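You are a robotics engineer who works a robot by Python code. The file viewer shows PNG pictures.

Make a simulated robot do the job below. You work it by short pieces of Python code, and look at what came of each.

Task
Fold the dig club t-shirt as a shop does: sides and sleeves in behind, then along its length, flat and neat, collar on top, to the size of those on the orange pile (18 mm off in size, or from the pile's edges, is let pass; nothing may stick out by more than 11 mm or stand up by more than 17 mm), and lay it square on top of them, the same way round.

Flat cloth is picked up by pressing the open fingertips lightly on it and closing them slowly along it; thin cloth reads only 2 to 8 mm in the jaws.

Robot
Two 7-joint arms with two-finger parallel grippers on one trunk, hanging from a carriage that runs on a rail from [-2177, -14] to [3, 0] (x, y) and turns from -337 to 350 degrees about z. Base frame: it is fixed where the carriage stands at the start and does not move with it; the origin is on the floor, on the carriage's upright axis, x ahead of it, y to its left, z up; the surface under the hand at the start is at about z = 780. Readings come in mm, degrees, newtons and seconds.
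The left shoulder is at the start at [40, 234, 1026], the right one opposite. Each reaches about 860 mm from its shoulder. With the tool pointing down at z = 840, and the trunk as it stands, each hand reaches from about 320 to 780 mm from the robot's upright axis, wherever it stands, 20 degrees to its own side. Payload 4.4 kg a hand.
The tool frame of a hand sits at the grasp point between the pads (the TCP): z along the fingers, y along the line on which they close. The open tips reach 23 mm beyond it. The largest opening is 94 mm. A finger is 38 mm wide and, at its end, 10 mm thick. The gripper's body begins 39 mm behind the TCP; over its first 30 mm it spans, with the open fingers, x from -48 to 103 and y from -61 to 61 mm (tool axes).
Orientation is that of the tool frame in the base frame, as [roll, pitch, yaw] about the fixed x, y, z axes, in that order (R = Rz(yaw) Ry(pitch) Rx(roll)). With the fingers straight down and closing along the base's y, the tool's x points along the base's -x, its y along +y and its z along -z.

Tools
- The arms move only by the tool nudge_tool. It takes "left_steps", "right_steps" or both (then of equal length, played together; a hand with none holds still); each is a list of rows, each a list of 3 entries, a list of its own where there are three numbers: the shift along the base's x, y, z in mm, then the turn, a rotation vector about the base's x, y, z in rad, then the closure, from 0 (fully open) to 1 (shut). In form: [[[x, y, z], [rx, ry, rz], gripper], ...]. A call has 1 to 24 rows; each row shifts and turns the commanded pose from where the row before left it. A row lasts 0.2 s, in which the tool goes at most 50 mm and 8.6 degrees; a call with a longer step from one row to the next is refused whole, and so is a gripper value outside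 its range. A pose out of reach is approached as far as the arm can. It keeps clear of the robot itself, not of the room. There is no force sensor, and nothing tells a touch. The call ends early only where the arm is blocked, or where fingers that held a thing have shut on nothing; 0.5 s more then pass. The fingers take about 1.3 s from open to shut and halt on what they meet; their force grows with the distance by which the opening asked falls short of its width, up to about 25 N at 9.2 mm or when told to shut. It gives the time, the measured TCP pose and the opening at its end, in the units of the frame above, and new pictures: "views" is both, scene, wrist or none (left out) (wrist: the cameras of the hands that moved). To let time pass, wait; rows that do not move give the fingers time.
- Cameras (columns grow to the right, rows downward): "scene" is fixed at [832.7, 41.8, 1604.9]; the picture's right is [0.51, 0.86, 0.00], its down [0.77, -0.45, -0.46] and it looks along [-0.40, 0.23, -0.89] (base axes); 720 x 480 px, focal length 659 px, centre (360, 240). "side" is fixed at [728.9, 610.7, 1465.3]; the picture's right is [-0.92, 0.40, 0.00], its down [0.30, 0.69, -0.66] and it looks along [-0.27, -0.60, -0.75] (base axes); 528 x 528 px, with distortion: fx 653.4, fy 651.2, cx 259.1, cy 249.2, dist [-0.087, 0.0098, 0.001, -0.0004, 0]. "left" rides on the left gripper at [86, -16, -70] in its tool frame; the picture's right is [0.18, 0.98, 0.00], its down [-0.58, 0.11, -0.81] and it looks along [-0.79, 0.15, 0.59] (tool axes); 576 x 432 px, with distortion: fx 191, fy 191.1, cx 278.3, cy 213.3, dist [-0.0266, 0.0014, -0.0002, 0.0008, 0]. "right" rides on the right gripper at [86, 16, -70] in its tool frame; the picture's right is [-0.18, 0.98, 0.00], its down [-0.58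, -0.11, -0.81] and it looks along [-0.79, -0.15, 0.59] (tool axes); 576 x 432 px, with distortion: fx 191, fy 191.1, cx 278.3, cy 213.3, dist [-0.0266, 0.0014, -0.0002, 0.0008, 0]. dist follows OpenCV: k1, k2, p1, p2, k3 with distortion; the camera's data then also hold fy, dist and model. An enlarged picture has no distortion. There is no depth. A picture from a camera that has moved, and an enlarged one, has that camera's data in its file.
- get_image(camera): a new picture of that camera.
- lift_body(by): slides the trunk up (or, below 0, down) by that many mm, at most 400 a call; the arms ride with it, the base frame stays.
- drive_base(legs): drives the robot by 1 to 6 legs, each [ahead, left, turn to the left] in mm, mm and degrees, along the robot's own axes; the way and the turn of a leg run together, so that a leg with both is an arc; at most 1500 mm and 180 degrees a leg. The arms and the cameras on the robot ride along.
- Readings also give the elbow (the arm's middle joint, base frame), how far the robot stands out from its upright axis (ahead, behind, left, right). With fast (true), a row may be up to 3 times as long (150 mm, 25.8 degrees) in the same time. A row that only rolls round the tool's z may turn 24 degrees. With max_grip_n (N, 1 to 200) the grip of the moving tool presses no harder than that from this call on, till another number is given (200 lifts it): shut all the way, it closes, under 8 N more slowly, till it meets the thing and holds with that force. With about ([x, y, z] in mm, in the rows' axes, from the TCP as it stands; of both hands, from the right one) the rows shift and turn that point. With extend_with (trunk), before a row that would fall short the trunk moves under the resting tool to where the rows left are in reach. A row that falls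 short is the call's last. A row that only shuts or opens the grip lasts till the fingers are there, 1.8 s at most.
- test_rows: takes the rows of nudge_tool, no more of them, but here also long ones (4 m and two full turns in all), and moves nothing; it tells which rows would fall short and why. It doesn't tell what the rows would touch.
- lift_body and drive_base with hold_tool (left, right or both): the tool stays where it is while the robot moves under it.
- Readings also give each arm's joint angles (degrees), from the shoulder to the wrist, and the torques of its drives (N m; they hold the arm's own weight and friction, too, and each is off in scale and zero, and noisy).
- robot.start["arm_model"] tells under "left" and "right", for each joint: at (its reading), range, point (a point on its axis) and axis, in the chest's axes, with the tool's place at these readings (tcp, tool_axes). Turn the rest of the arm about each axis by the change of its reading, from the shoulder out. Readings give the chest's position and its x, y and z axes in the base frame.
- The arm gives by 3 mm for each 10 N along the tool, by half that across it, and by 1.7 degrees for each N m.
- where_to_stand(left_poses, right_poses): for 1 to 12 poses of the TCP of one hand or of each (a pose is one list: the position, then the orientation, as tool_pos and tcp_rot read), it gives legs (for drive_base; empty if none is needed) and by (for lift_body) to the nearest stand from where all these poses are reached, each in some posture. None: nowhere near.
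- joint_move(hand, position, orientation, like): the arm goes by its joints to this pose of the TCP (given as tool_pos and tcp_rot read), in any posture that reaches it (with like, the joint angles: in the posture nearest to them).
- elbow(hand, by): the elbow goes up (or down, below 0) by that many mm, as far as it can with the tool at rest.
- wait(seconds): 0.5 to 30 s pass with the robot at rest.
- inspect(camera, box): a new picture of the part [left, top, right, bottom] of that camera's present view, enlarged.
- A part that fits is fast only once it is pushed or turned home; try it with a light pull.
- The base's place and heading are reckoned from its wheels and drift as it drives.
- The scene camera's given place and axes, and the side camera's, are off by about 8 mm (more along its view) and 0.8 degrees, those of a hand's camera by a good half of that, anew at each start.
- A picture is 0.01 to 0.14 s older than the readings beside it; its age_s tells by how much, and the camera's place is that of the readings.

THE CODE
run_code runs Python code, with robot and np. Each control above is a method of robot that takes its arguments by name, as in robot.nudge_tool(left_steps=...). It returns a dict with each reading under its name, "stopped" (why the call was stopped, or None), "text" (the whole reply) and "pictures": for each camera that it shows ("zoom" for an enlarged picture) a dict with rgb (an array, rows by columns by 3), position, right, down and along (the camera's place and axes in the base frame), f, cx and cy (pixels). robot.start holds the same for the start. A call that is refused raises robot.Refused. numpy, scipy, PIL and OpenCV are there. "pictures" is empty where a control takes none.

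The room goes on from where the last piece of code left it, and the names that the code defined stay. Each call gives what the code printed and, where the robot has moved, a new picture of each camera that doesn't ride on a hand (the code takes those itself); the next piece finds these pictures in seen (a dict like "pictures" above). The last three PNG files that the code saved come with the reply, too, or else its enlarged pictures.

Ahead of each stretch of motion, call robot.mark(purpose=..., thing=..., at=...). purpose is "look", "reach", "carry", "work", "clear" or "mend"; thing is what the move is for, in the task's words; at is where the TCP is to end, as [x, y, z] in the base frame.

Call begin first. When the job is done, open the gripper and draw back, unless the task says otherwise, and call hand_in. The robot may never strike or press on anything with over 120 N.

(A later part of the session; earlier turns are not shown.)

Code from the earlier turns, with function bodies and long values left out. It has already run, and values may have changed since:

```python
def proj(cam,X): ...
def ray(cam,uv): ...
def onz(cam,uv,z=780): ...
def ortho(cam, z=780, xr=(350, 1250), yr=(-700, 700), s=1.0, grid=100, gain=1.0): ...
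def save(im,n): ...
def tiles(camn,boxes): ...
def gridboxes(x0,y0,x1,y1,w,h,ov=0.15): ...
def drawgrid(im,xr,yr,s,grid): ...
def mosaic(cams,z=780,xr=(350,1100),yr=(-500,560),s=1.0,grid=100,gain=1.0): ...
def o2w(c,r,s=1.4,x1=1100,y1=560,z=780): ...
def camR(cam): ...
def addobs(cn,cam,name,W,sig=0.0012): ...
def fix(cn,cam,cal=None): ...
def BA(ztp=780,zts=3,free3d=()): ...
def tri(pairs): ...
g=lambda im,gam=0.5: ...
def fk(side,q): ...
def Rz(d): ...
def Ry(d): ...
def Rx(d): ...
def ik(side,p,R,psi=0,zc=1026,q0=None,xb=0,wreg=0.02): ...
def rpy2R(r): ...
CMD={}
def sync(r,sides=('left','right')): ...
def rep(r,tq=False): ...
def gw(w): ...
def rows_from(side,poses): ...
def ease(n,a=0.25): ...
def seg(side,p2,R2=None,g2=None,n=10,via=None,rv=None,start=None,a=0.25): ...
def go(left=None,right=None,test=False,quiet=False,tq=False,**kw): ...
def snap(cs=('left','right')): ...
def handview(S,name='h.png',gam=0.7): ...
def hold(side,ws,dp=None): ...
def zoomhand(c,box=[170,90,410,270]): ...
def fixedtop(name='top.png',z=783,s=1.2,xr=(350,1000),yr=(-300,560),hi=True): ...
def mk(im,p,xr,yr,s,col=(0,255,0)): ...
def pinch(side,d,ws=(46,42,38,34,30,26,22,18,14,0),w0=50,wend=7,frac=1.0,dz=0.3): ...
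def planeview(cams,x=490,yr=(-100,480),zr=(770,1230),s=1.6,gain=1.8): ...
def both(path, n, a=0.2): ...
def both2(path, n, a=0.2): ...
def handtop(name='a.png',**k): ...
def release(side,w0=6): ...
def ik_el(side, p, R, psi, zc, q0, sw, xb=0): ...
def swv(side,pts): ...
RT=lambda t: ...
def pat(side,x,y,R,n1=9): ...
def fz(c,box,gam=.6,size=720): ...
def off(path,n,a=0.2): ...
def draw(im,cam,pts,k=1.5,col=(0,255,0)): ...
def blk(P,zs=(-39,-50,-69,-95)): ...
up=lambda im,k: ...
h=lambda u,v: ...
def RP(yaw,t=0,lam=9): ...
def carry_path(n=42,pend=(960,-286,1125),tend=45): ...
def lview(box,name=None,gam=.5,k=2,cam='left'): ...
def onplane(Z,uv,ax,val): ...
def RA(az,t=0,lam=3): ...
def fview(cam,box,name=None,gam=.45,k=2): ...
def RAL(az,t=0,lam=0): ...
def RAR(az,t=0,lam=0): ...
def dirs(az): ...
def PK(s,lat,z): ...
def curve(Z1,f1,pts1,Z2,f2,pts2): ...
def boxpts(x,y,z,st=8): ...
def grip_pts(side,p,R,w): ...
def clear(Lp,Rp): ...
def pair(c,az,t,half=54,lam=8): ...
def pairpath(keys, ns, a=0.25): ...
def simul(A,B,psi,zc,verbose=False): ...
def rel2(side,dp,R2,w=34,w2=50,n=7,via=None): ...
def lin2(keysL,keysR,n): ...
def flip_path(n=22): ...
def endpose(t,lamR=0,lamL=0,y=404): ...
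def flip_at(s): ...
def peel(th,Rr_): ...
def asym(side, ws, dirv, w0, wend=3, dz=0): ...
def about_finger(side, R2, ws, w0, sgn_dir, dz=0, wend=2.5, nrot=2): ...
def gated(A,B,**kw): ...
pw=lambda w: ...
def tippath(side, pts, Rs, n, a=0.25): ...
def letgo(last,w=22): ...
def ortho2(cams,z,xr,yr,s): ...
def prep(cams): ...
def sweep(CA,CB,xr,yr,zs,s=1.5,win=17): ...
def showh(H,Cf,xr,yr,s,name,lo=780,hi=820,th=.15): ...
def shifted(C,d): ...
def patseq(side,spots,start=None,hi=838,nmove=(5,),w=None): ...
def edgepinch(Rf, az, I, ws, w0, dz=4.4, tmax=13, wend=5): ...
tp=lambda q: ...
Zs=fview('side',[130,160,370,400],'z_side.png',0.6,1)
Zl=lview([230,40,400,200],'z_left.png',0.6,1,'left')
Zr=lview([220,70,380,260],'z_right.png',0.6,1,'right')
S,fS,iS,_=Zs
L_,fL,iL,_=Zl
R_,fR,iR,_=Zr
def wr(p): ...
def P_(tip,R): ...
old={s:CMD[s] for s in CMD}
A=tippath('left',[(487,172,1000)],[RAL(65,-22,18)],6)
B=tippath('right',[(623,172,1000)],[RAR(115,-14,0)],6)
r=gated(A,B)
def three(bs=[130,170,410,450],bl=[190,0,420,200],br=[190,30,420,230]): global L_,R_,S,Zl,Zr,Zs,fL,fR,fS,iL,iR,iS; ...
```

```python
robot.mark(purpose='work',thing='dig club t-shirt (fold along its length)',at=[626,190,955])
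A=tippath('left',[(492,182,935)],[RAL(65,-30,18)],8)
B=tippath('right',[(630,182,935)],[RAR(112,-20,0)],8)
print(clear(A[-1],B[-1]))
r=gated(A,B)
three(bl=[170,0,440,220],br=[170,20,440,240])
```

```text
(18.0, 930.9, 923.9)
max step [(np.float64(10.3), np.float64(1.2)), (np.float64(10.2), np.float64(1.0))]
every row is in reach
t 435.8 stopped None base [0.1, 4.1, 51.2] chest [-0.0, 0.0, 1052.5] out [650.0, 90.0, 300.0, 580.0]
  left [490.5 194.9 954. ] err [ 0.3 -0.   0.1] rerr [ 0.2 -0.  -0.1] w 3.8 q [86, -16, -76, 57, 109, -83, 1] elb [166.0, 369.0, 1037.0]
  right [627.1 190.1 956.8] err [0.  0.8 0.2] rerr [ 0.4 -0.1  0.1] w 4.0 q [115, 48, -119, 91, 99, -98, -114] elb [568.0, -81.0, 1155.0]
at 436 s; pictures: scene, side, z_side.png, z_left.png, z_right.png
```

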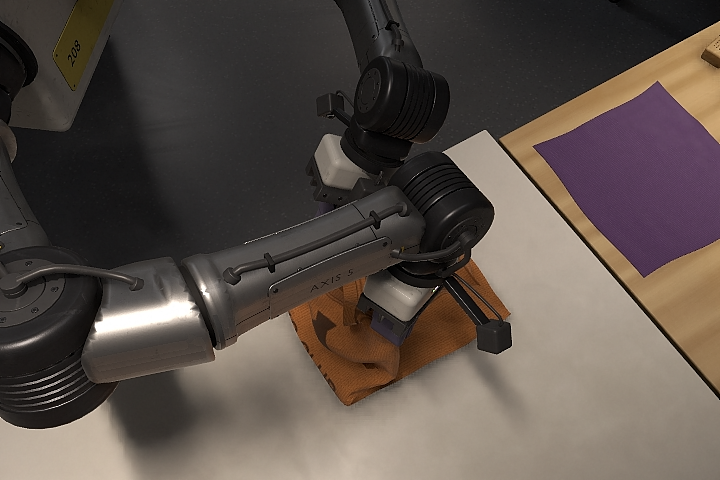

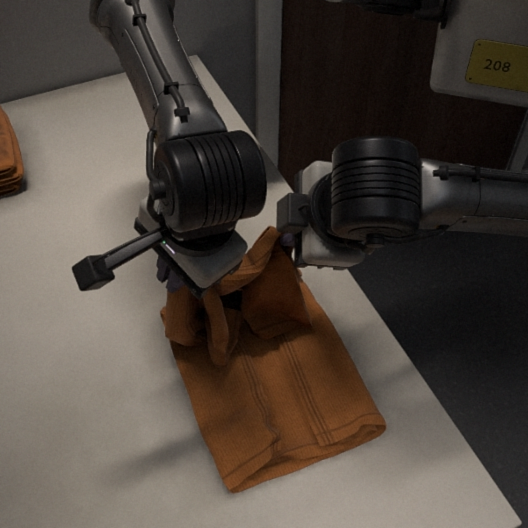

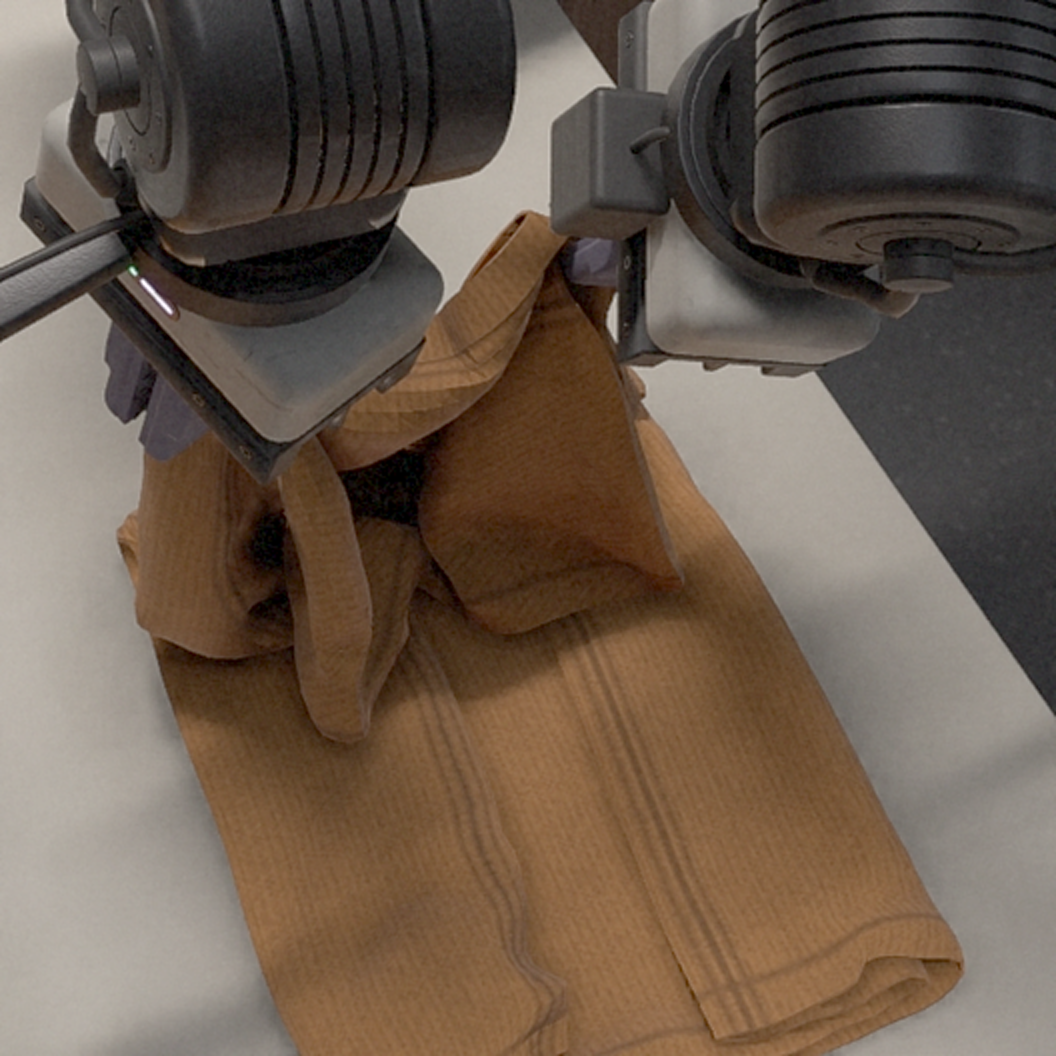

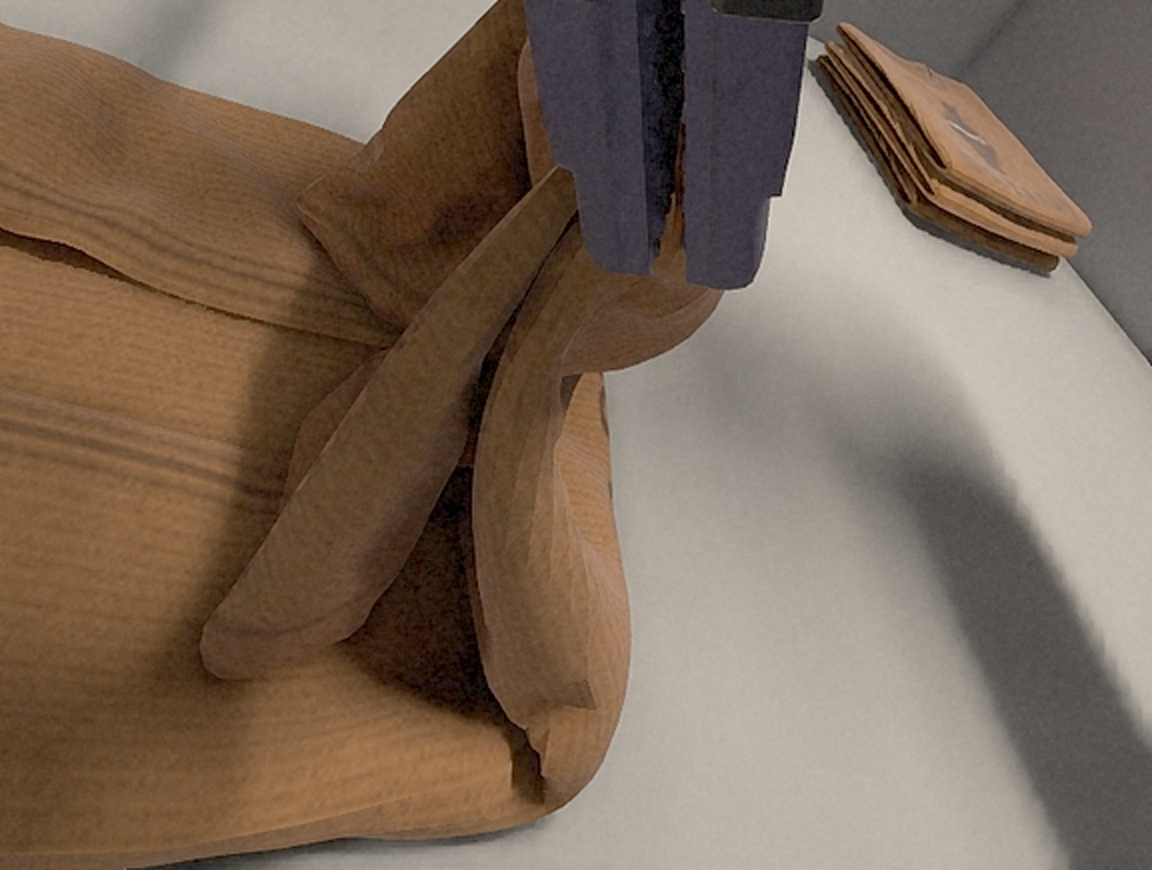

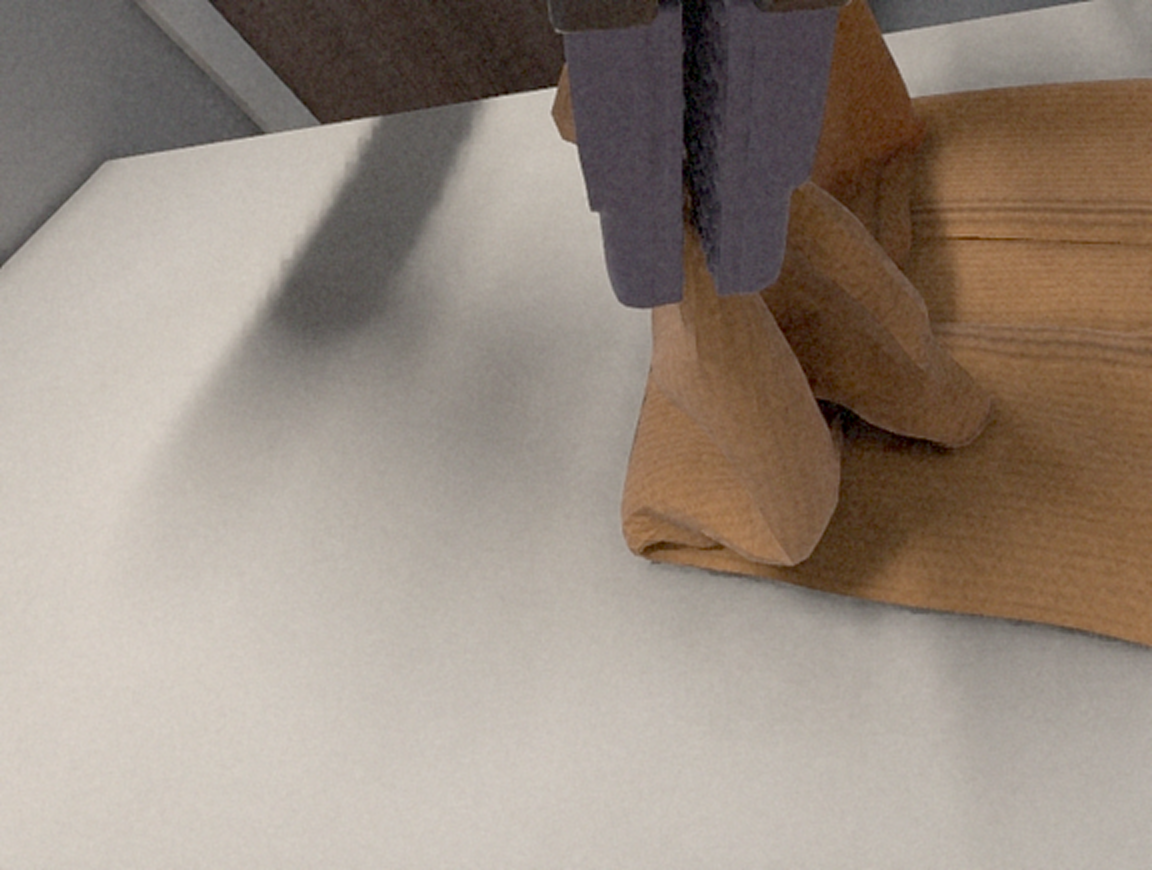

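```python
print('near outer',tri([(S,fS(682,580)),(L_,fL(203,650))]),tri([(S,fS(682,580)),(R_,fR(925,135))]))
print('far A',tri([(S,fS(345,742)),(R_,fR(960,447))]),tri([(S,fS(362,735)),(L_,fL(298,208))]))
print('far fold',tri([(S,fS(120,540)),(R_,fR(630,535))]),onz(R_,fR(622,520),795),onz(R_,fR(650,560),782))
print('near fold',onz(L_,fL(630,620),795),onz(L_,fL(600,770),792),onz(L_,fL(545,812),783))
```

```text
near outer (array([480.58398345, 215.18620606, 798.55118716]), [1.6, 1.6]) (array([482.37474306, 215.01726194, 798.02718564]), [1.8, 1.8])
far A (array([604.00682873, 217.32293748, 782.23369779]), [0.9, 0.9]) (array([600.01952488, 226.72634656, 798.12140281]), [1.0, 1.0])
far fold (array([644.47437442, 120.86528566, 797.76441104]), [2.7, 2.7]) [[637.27916976 113.78220772 795.        ]] [[644.34100245 120.10853763 782.        ]]
near fold [[489.25101922 111.30836277 795.        ]] [[460.41393809 122.22563755 792.        ]] [[456.33868036 132.2329884  783.        ]]
at 436 s; pictures: none, as the robot has not moved
```

```python
robot.mark(purpose='work',thing='dig club t-shirt (fold along its length)',at=[641,285,922])
A=tippath('left',[(492,205,917),(487,240,911),(479,277,900)],[RAL(68,-30,16),RAL(73,-31,13),RAL(80,-32,9)],12)
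B=tippath('right',[(635,205,917),(640,240,911),(643,277,900)],[RAR(108,-21,0),RAR(100,-22,1),RAR(90,-24,2)],12)
print([clear(a,b)[0] for a,b in zip(A,B)])
r=gated(A,B)
three(bs=[130,220,410,500],bl=[150,0,450,240],br=[150,0,450,240])
```

```text
[18.6, 20.0, 20.2, 21.4, 24.2, 28.1, 32.8, 38.3, 44.5, 47.9, 49.5, 50.4]
max step [(np.float64(10.8), np.float64(1.6)), (np.float64(11.0), np.float64(2.7))]
every row is in reach
t 439.5 stopped None base [0.1, 4.1, 51.2] chest [-0.0, 0.2, 1052.8] out [740.0, 90.0, 300.0, 470.0]
  left [477.4 290.3 919.4] err [-0.1  0.8  0.1] rerr [ 0.1 -0.1  0. ] w 3.8 q [84, -10, -77, 52, 108, -87, 4] elb [143.0, 402.0, 1020.9]
  right [642.  287.  921.2] err [-0.2  0.7  0.2] rerr [-0.1 -0.2  0.1] w 4.0 q [105, 29, -118, 61, 105, -101, -103] elb [540.0, 45.0, 1124.0]
at 439 s; pictures: scene, side, z_side.png, z_left.png, z_right.png
```

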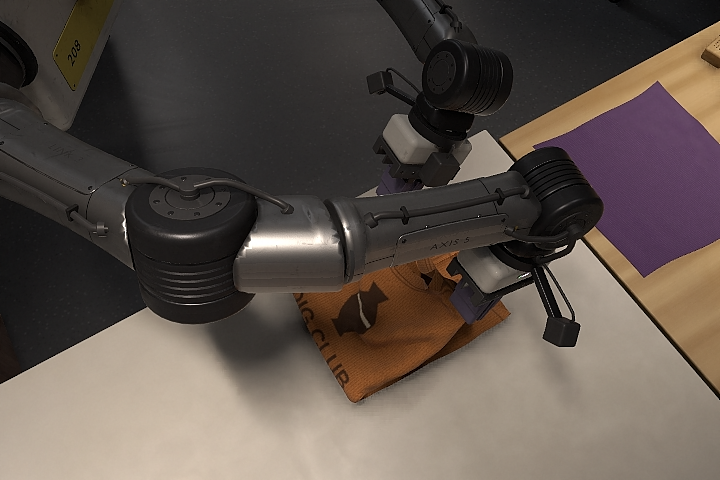

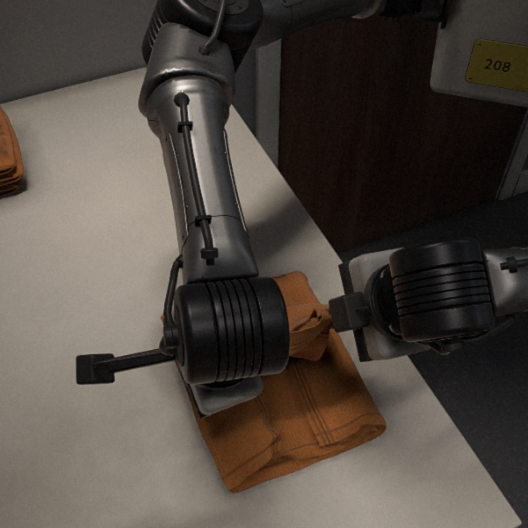

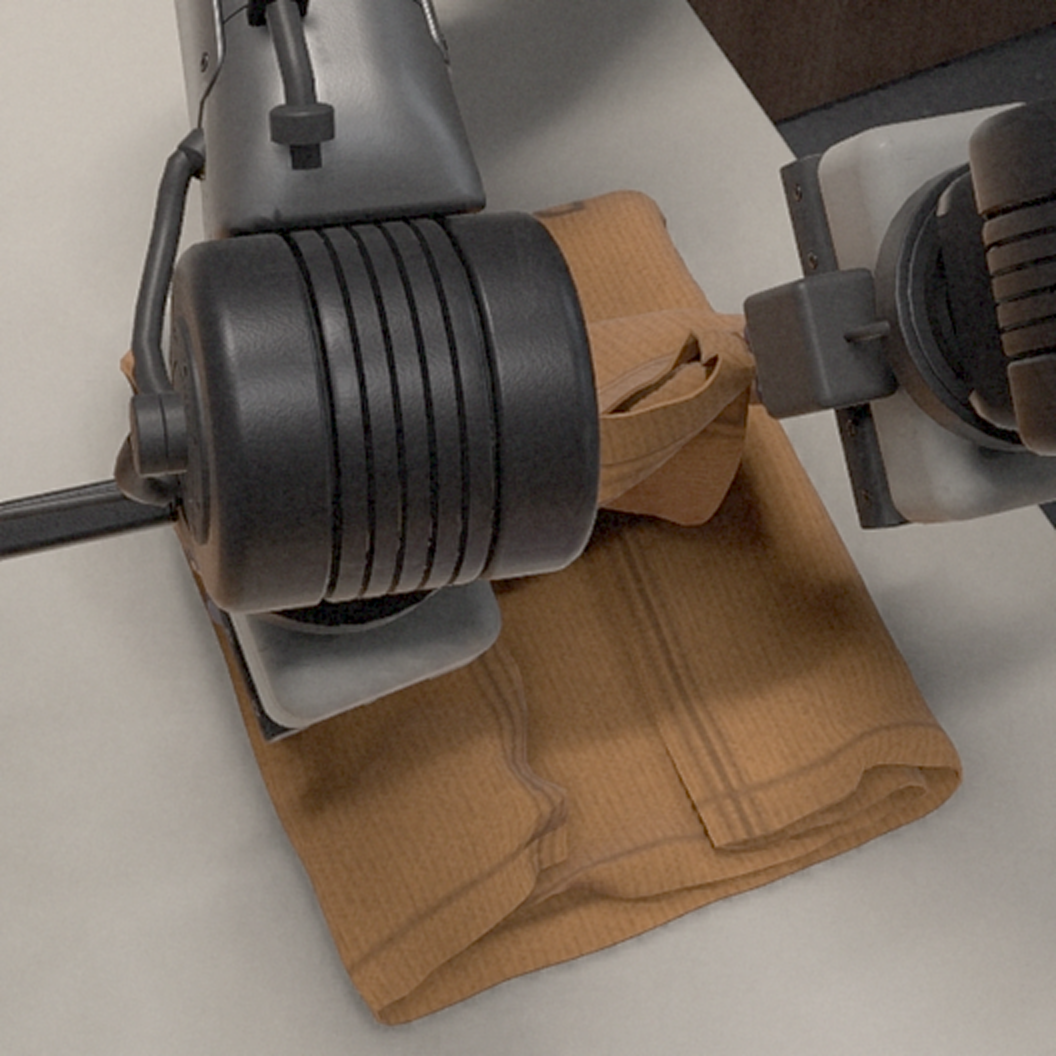

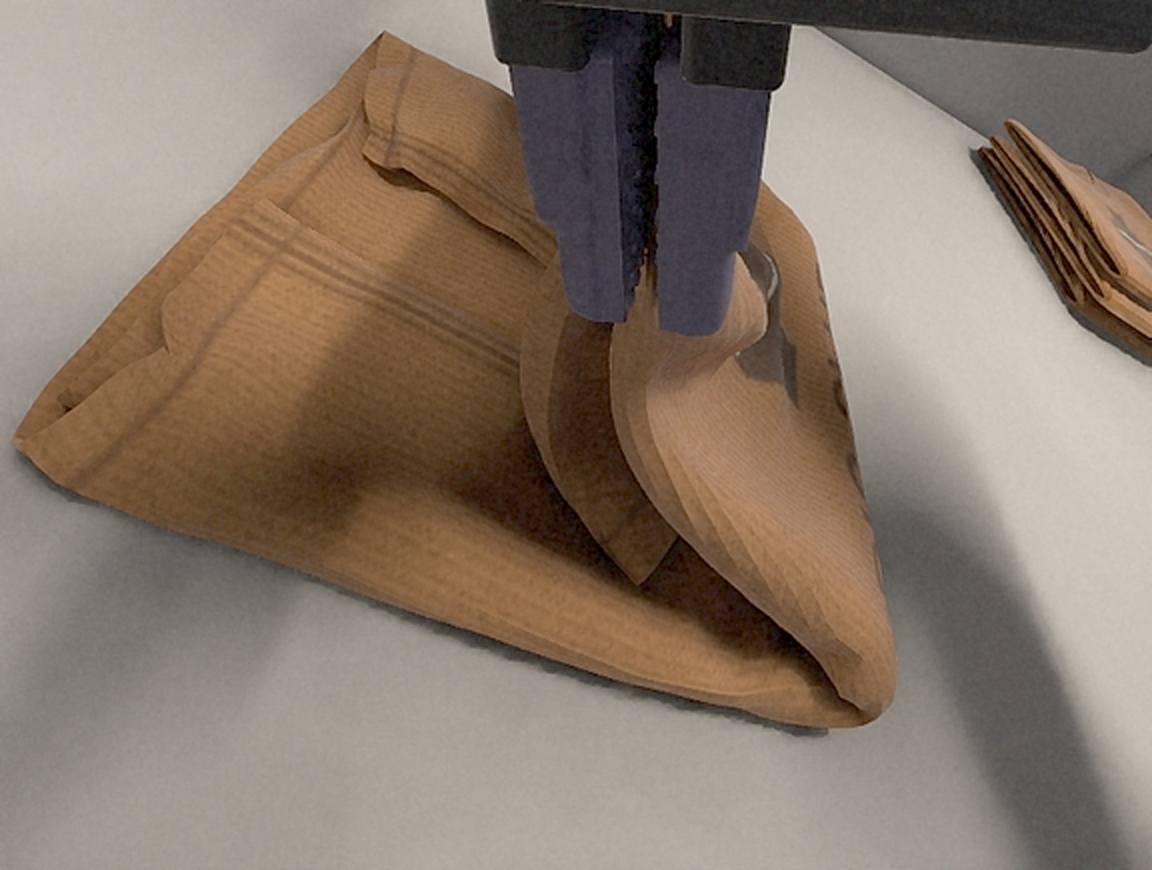

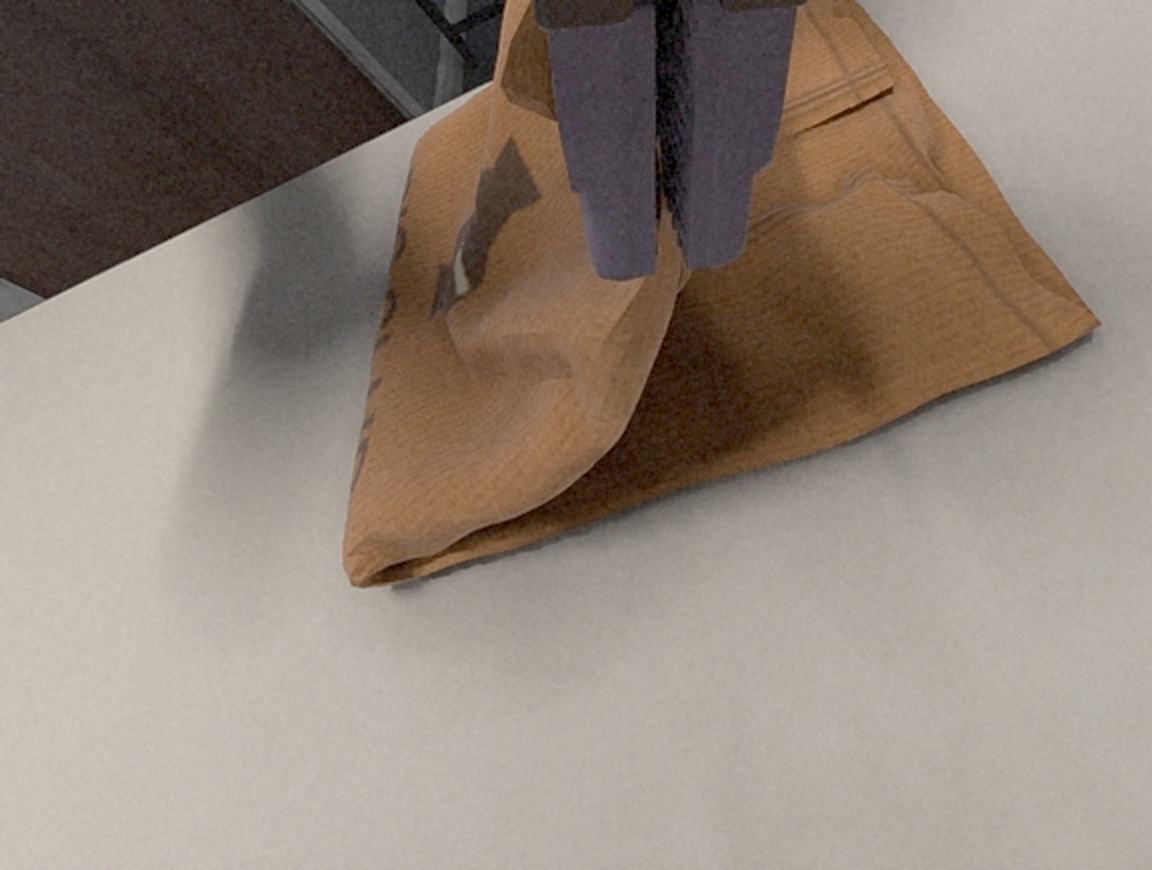

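```python
print('near corner',onz(L_,fL(640,583),793))
print('far fold',onz(R_,fR(343,560),795),onz(R_,fR(356,584),790),'hem far',onz(R_,fR(1099,323),785),onz(S,fS(390,1022),783))
print('near fold',onz(L_,fL(896,670),795),onz(L_,fL(875,560),795),onz(L_,fL(818,270),795),'hem near',onz(L_,fL(12,440),788),onz(S,fS(960,770),788))
for uv in [(60,485),(200,540),(400,605),(600,675),(820,725)]: print('near edge',onz(L_,fL(*uv),783).round())
for uv in [(420,577),(600,518),(800,457),(950,393),(1090,333)]: print('far edge',onz(R_,fR(*uv),783).round())
for uv in [(100,325),(200,215),(300,115),(385,33)]: print('hem',onz(L_,fL(*uv),782).round())
```

```text
near corner [[472.03247955 215.63567941 793.        ]]
far fold [[637.2541487  119.29914892 795.        ]] [[643.72555624 121.557461   790.        ]] hem far [[648.79145934 365.06599287 785.        ]] [[647.86214912 363.87843055 783.        ]]
near fold [[470.53347259 122.00487417 795.        ]] [[501.19346352 120.84070606 795.        ]] [[637.25106579 116.91533866 795.        ]] hem near [[462.75168255 367.83945528 788.        ]] [[462.63863312 364.3621602  788.        ]]
near edge [[459. 355. 783.]]
near edge [[457. 325. 783.]]
near edge [[456. 277. 783.]]
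near edge [[453. 220. 783.]]
near edge [[456. 146. 783.]]
far edge [[646. 141. 783.]]
far edge [[649. 207. 783.]]
far edge [[653. 272. 783.]]
far edge [[651. 320. 783.]]
far edge [[650. 362. 783.]]
hem [[494. 372. 782.]]
hem [[534. 371. 782.]]
hem [[590. 368. 782.]]
hem [[662. 364. 782.]]
at 439 s; pictures: none, as the robot has not moved
```

```python
robot.mark(purpose='work',thing='dig club t-shirt (fold along its length)',at=[643,335,905])
A=tippath('left',[(468,325,884)],[RAL(86,-36,5)],7)
B=tippath('right',[(644,325,884)],[RAR(80,-25,4)],7)
print([clear(a,b)[0] for a,b in zip(A,B)])
r=gated(A,B)
three(bs=[130,250,410,528],bl=[130,0,470,260],br=[130,0,470,260])
```

```text
[51.4, 53.7, 56.2, 58.9, 61.7, 64.6, 66.0]
max step [(np.float64(9.0), np.float64(1.1)), (np.float64(8.7), np.float64(1.6))]
every row is in reach
t 441.3 stopped None base [0.1, 4.1, 51.2] chest [-0.0, -0.0, 1053.5] out [780.0, 90.0, 300.0, 400.0]
  left [467.1 339.4 902.7] err [0.2 0.8 0.2] rerr [-0.  -0.4 -0.2] w 3.8 q [83, -8, -77, 46, 111, -90, 0] elb [134.0, 412.0, 1013.9]
  right [644.2 334.8 904.9] err [ 0.1 -0.   0.1] rerr [-0.1 -0.2  0.1] w 3.8 q [98, 18, -118, 40, 106, -104, -102] elb [504.0, 112.0, 1092.0]
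at 442 s; pictures: scene, side, z_side.png, z_left.png, z_right.png
```

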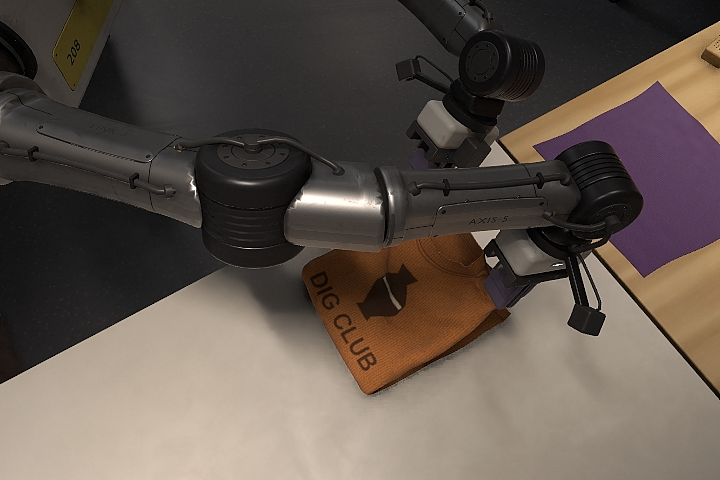

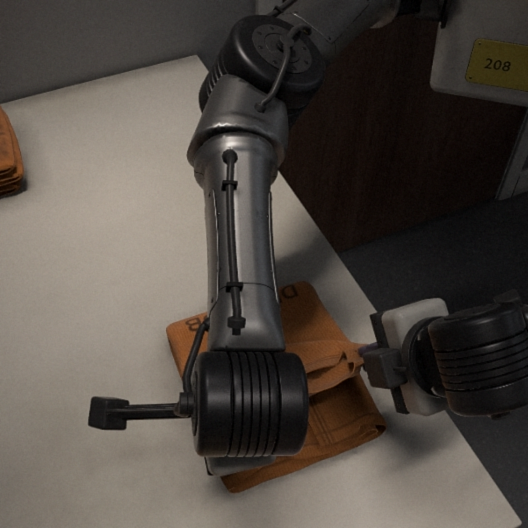

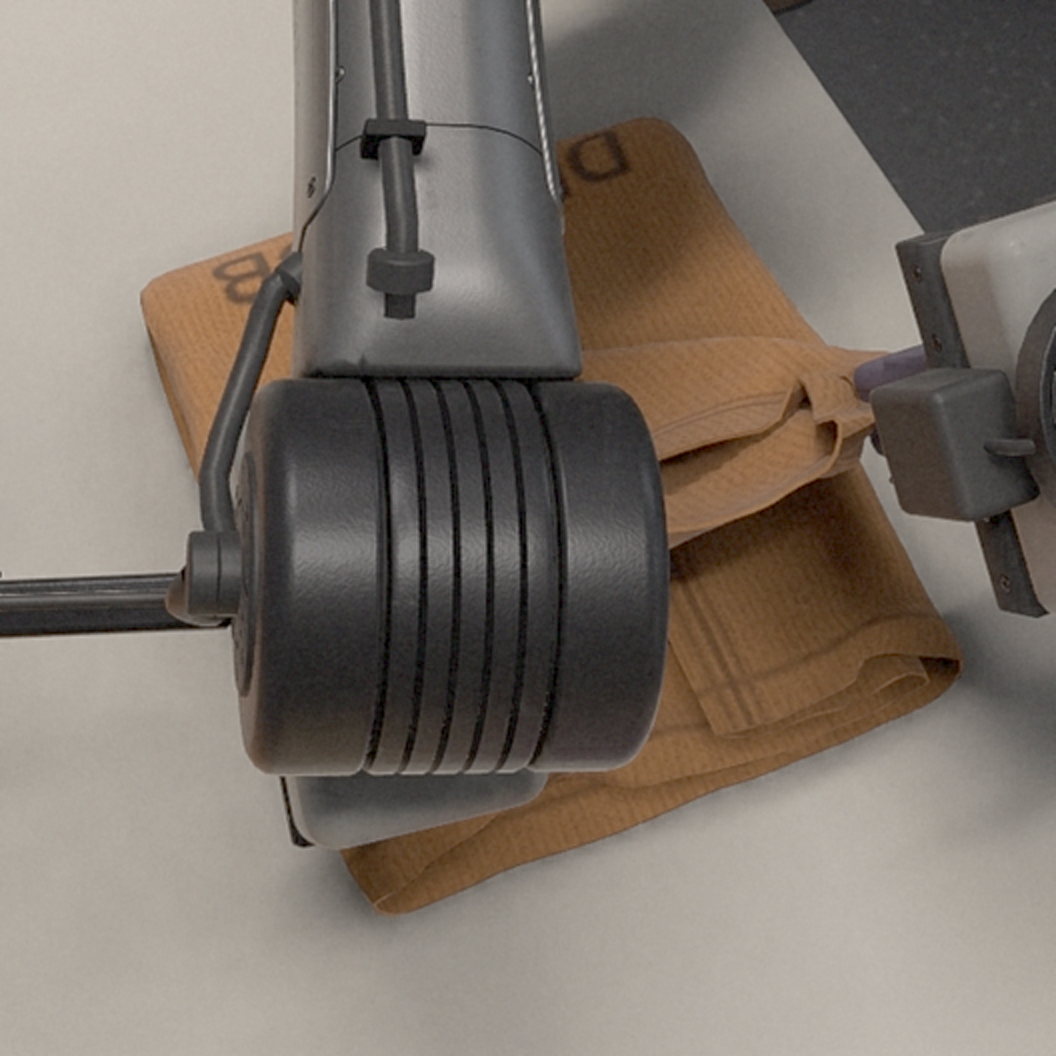

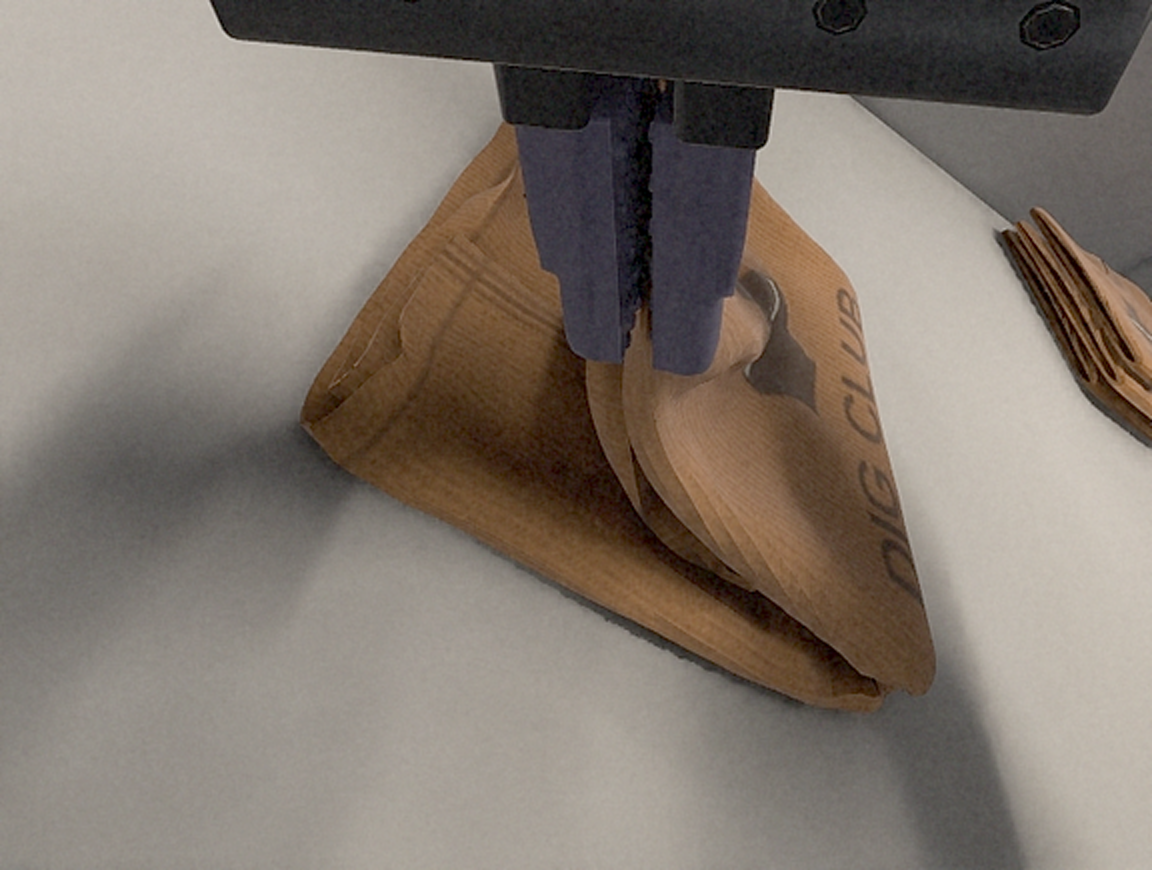

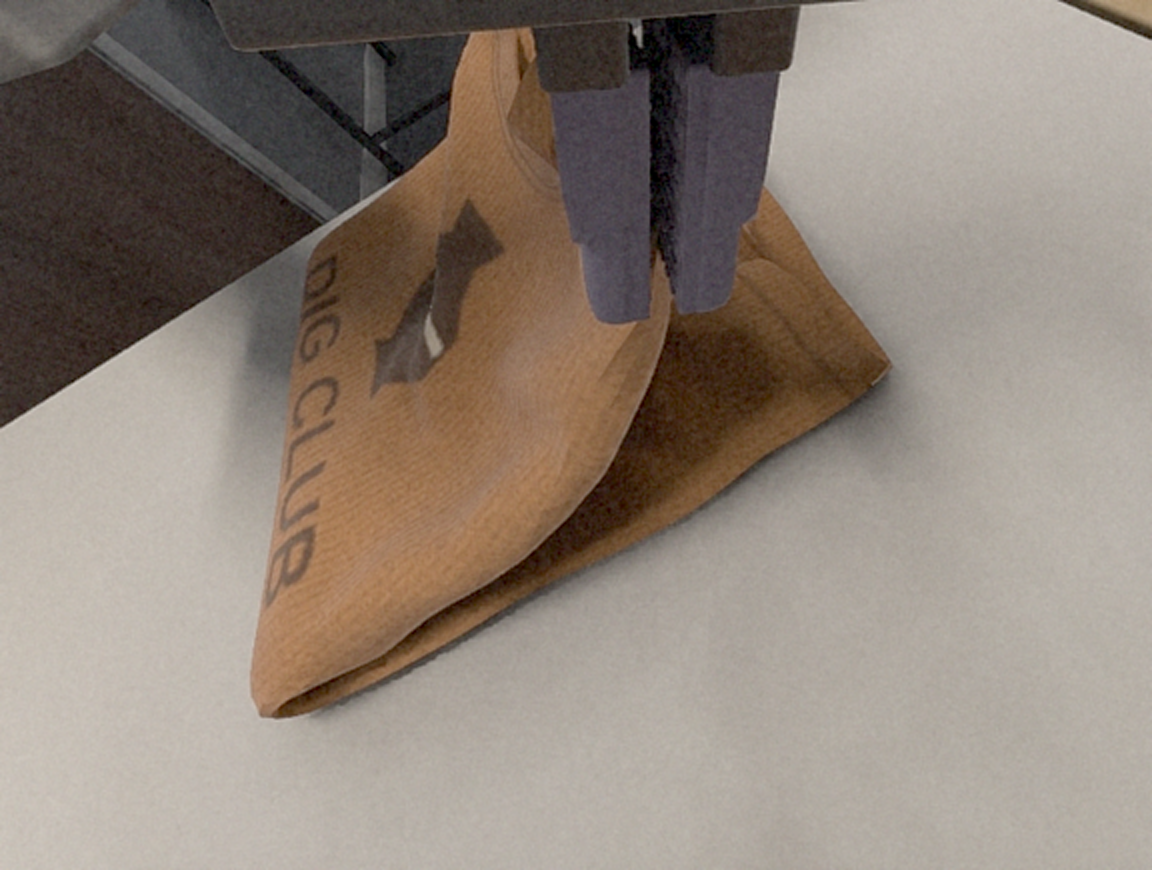

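```python
print('far fold',tri([(S,fS(142,300)),(R_,fR(258,708))]),onz(R_,fR(251,680),800),onz(R_,fR(285,430),800),onz(R_,fR(308,260),800))
print('near fold',tri([(S,fS(690,140)),(L_,fL(925,688))]),onz(L_,fL(935,665),800),onz(L_,fL(890,470),800),onz(L_,fL(848,280),800))
Zc=fview('scene',[280,200,540,410],'z_scene.png',0.6,2); C_,fC,iC,_=Zc
Zs2=fview('side',[280,320,400,420],'z_side2.png',0.6,2)
```

```text
far fold (array([649.76516728, 158.70402502, 811.75838752]), [0.2, 0.2]) [[635.48088928 142.22346817 800.        ]] [[549.7040569  143.29339463 800.        ]] [[448.09229784 144.47567498 800.        ]]
near fold (array([457.01237063, 171.00345482, 814.37454127]), [1.7, 1.7]) [[472.52795622 140.4853154  800.        ]] [[541.65343277 142.77115064 800.        ]] [[657.71019989 144.76542161 800.        ]]
at 442 s; pictures: z_scene.png, z_side2.png
```

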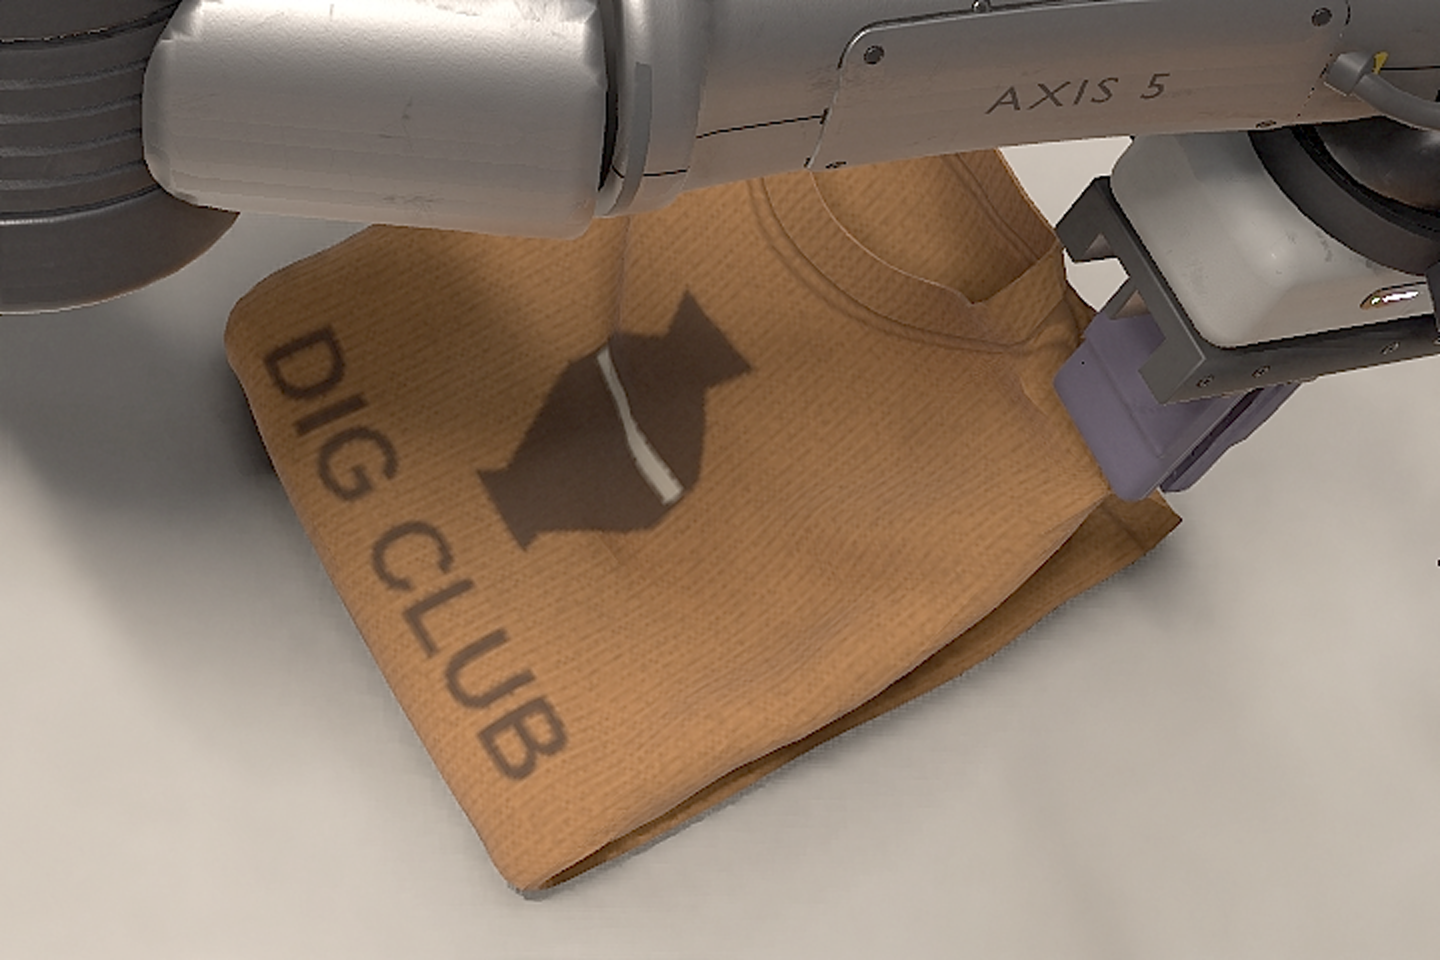

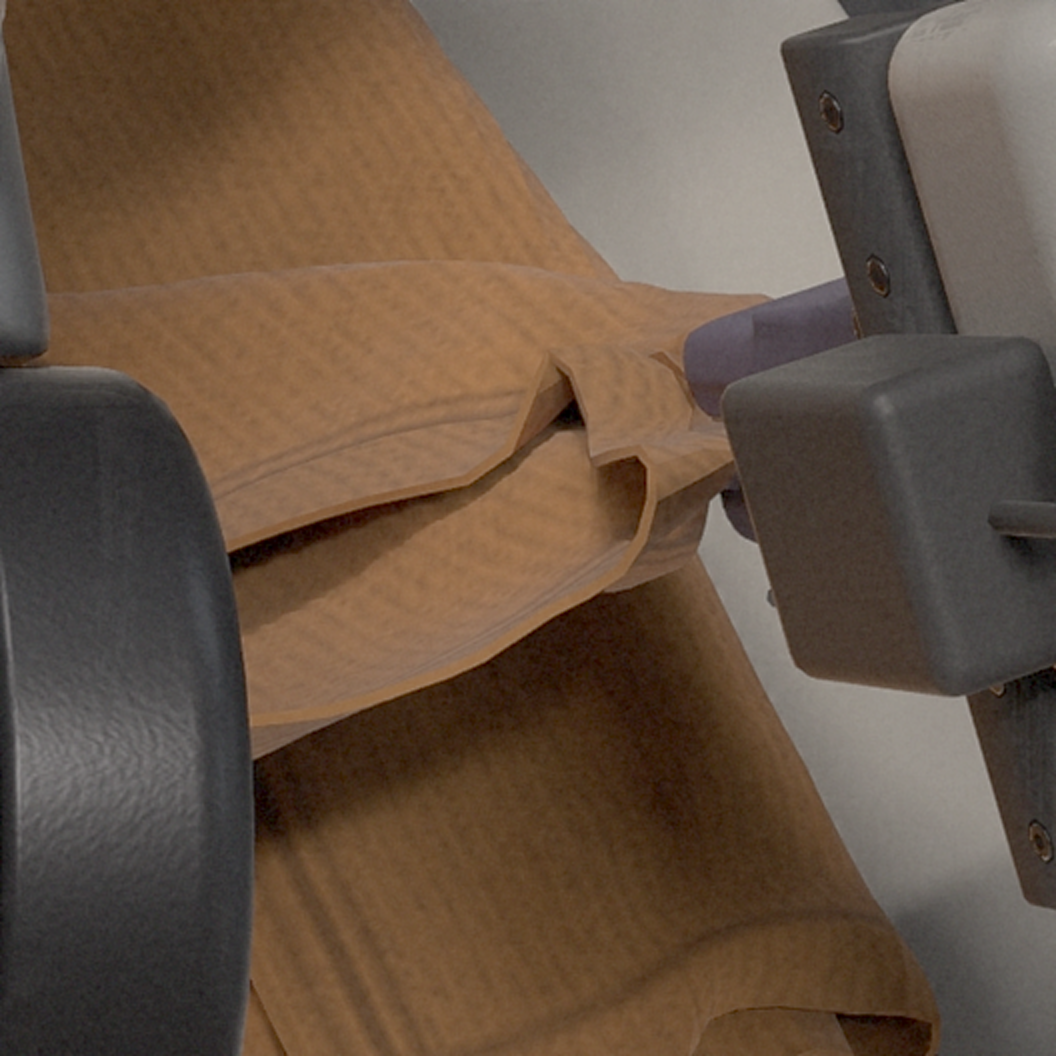

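```python
for tl,(azr,tr,lr) in [(-42,(72,-25,5)),(-46,(68,-28,8)),(-50,(65,-30,10))]:
    A=tippath('left',[(466,338,845),(464,346,804)],[RAL(88,(tl-36)/2,3),RAL(90,tl,0)],9)
    B=tippath('right',[(645,338,845),(646,346,803)],[RAR((azr+80)/2,(tr-25)/2,(lr+4)/2),RAR(azr,tr,lr)],9)
    print(tl,azr,tr,lr,clear(A[-1],B[-1]),B[-1][1][:,2].round(2))
    t=go(A+letgo(A[-1]),B+letgo(B[-1]),test=True)
    simul(A[-1:],B[-1:],51.2,1053,True)
```

```text
-42 72 -25 5 (78.0, 796.4, 796.0) [-0.05 -0.43 -0.9 ]
max step [(np.float64(16.0), np.float64(1.0)), (np.float64(16.0), np.float64(1.1))]
right hand would fall short: row 8 (row 8: the arm is stretched; short by 5.0 mm and 0.0 degrees; the last pose is in reach with the trunk moved by -50.0 mm; with extend_with the robot looks for a place from which the rows are in reach)
0 [464. 361. 821.] [ 77 -14 -78  27 112 -94 -12] 0.0 [153. 376. 979.] | [647. 356. 824.] [  86    5 -118   10  105 -103 -108] 2.6 [ 446.  172. 1009.]
-46 68 -28 8 (77.7, 795.0, 795.4) [-0.05 -0.48 -0.87]
max step [(np.float64(16.0), np.float64(1.5)), (np.float64(16.0), np.float64(1.6))]
right hand would fall short: row 6, 7, 8 (row 6: the arm is stretched; short by 3.0 mm and 0.0 degrees; no clear posture reaches the last pose from here; it does with the tool turned by [28.0, -9.0, 4.0] degrees about the base axes; with extend_with the robot looks for a place from which the rows are in reach)
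0 [464. 363. 820.] [ 77 -17 -76  18 113 -97 -16] 0.1 [164. 359. 981.] | [647. 357. 823.] [  85    4 -119   10  104 -104 -105] 8.8 [ 442.  174. 1007.]
-50 65 -30 10 (80.7, 794.1, 794.8) [-0.05 -0.52 -0.85]
max step [(np.float64(16.0), np.float64(2.0)), (np.float64(16.0), np.float64(2.0))]
left hand would fall short: row 9 (row 9: the arm is stretched; short by 5.0 mm and 1.0 degrees; the last pose is in reach with the trunk moved by -50.0 mm; with extend_with the robot looks for a place from which the rows are in reach)
right hand would fall short: row 6, 7, 8, 13 (row 6: the arm is stretched; short by 12.0 mm and 2.0 degrees; no clear posture reaches the last pose from here; it does with the tool turned by [28.0, -10.0, 5.0] degrees about the base axes; with extend_with the robot looks for a place from which the rows are in reach)
0 [464. 364. 819.] [  77  -20  -74   10  115 -100  -20] 2.8 [173. 343. 984.] | [647. 358. 823.] [  85    4 -119   10  103 -105 -103] 13.6 [ 441.  175. 1006.]
at 442 s; pictures: scene, side
```

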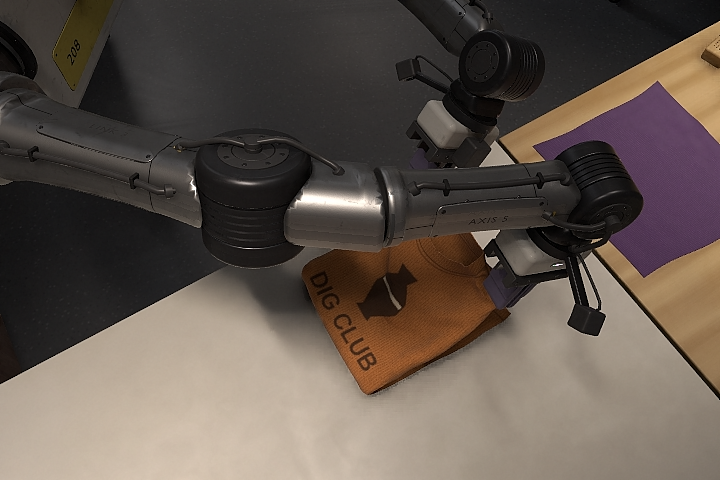

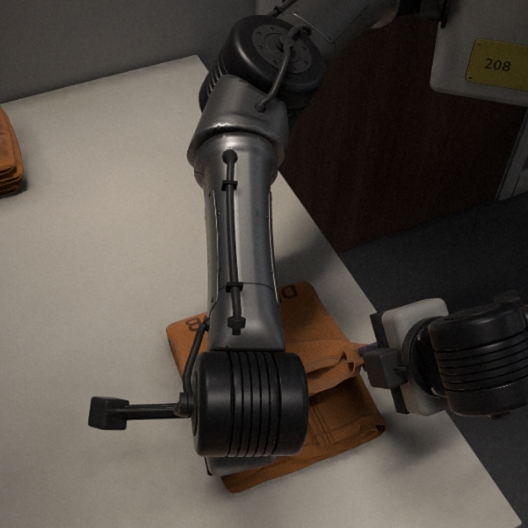

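```python
robot.mark(purpose='work',thing='dig club t-shirt (fold along its length)',at=[645,355,824])
A=tippath('left',[(466,338,845),(464,346,804)],[RAL(88,-39,3),RAL(90,-42,0)],9)
B=tippath('right',[(645,338,845),(646,346,803)],[RAR(80,-24,6),RAR(80,-23,8)],9)
print(clear(A[-1],B[-1]),B[-1][1][:,2].round(2))
t=go(A+letgo(A[-1]),B+letgo(B[-1]),test=True)
if 'every row is in reach' in t['text']:
    r=go(A,B)
    three(bs=[130,250,410,528],bl=[110,0,490,290],br=[110,0,490,290])
```

```text
(58.2, 795.9, 796.0) [ 0.07 -0.41 -0.91]
max step [(np.float64(16.0), np.float64(1.0)), (np.float64(16.0), np.float64(0.6))]
every row is in reach
t 443.9 stopped None base [0.1, 4.1, 51.2] chest [0.2, -0.1, 1053.2] out [780.0, 90.0, 300.0, 370.0]
  left [464.4 361.9 821.6] err [0.4 0.5 0.5] rerr [-0.1 -0.1 -0.1] w 3.8 q [77, -14, -78, 26, 113, -94, -12] elb [153.0, 376.0, 980.0]
  right [644.5 355.4 823.7] err [ 0.1  0.1 -0.3] rerr [ 0.   0.1 -0.1] w 4.0 q [91, 13, -121, 32, 104, -96, -103] elb [484.0, 139.0, 1043.0]
at 444 s; pictures: scene, side, z_side.png, z_left.png, z_right.png
```

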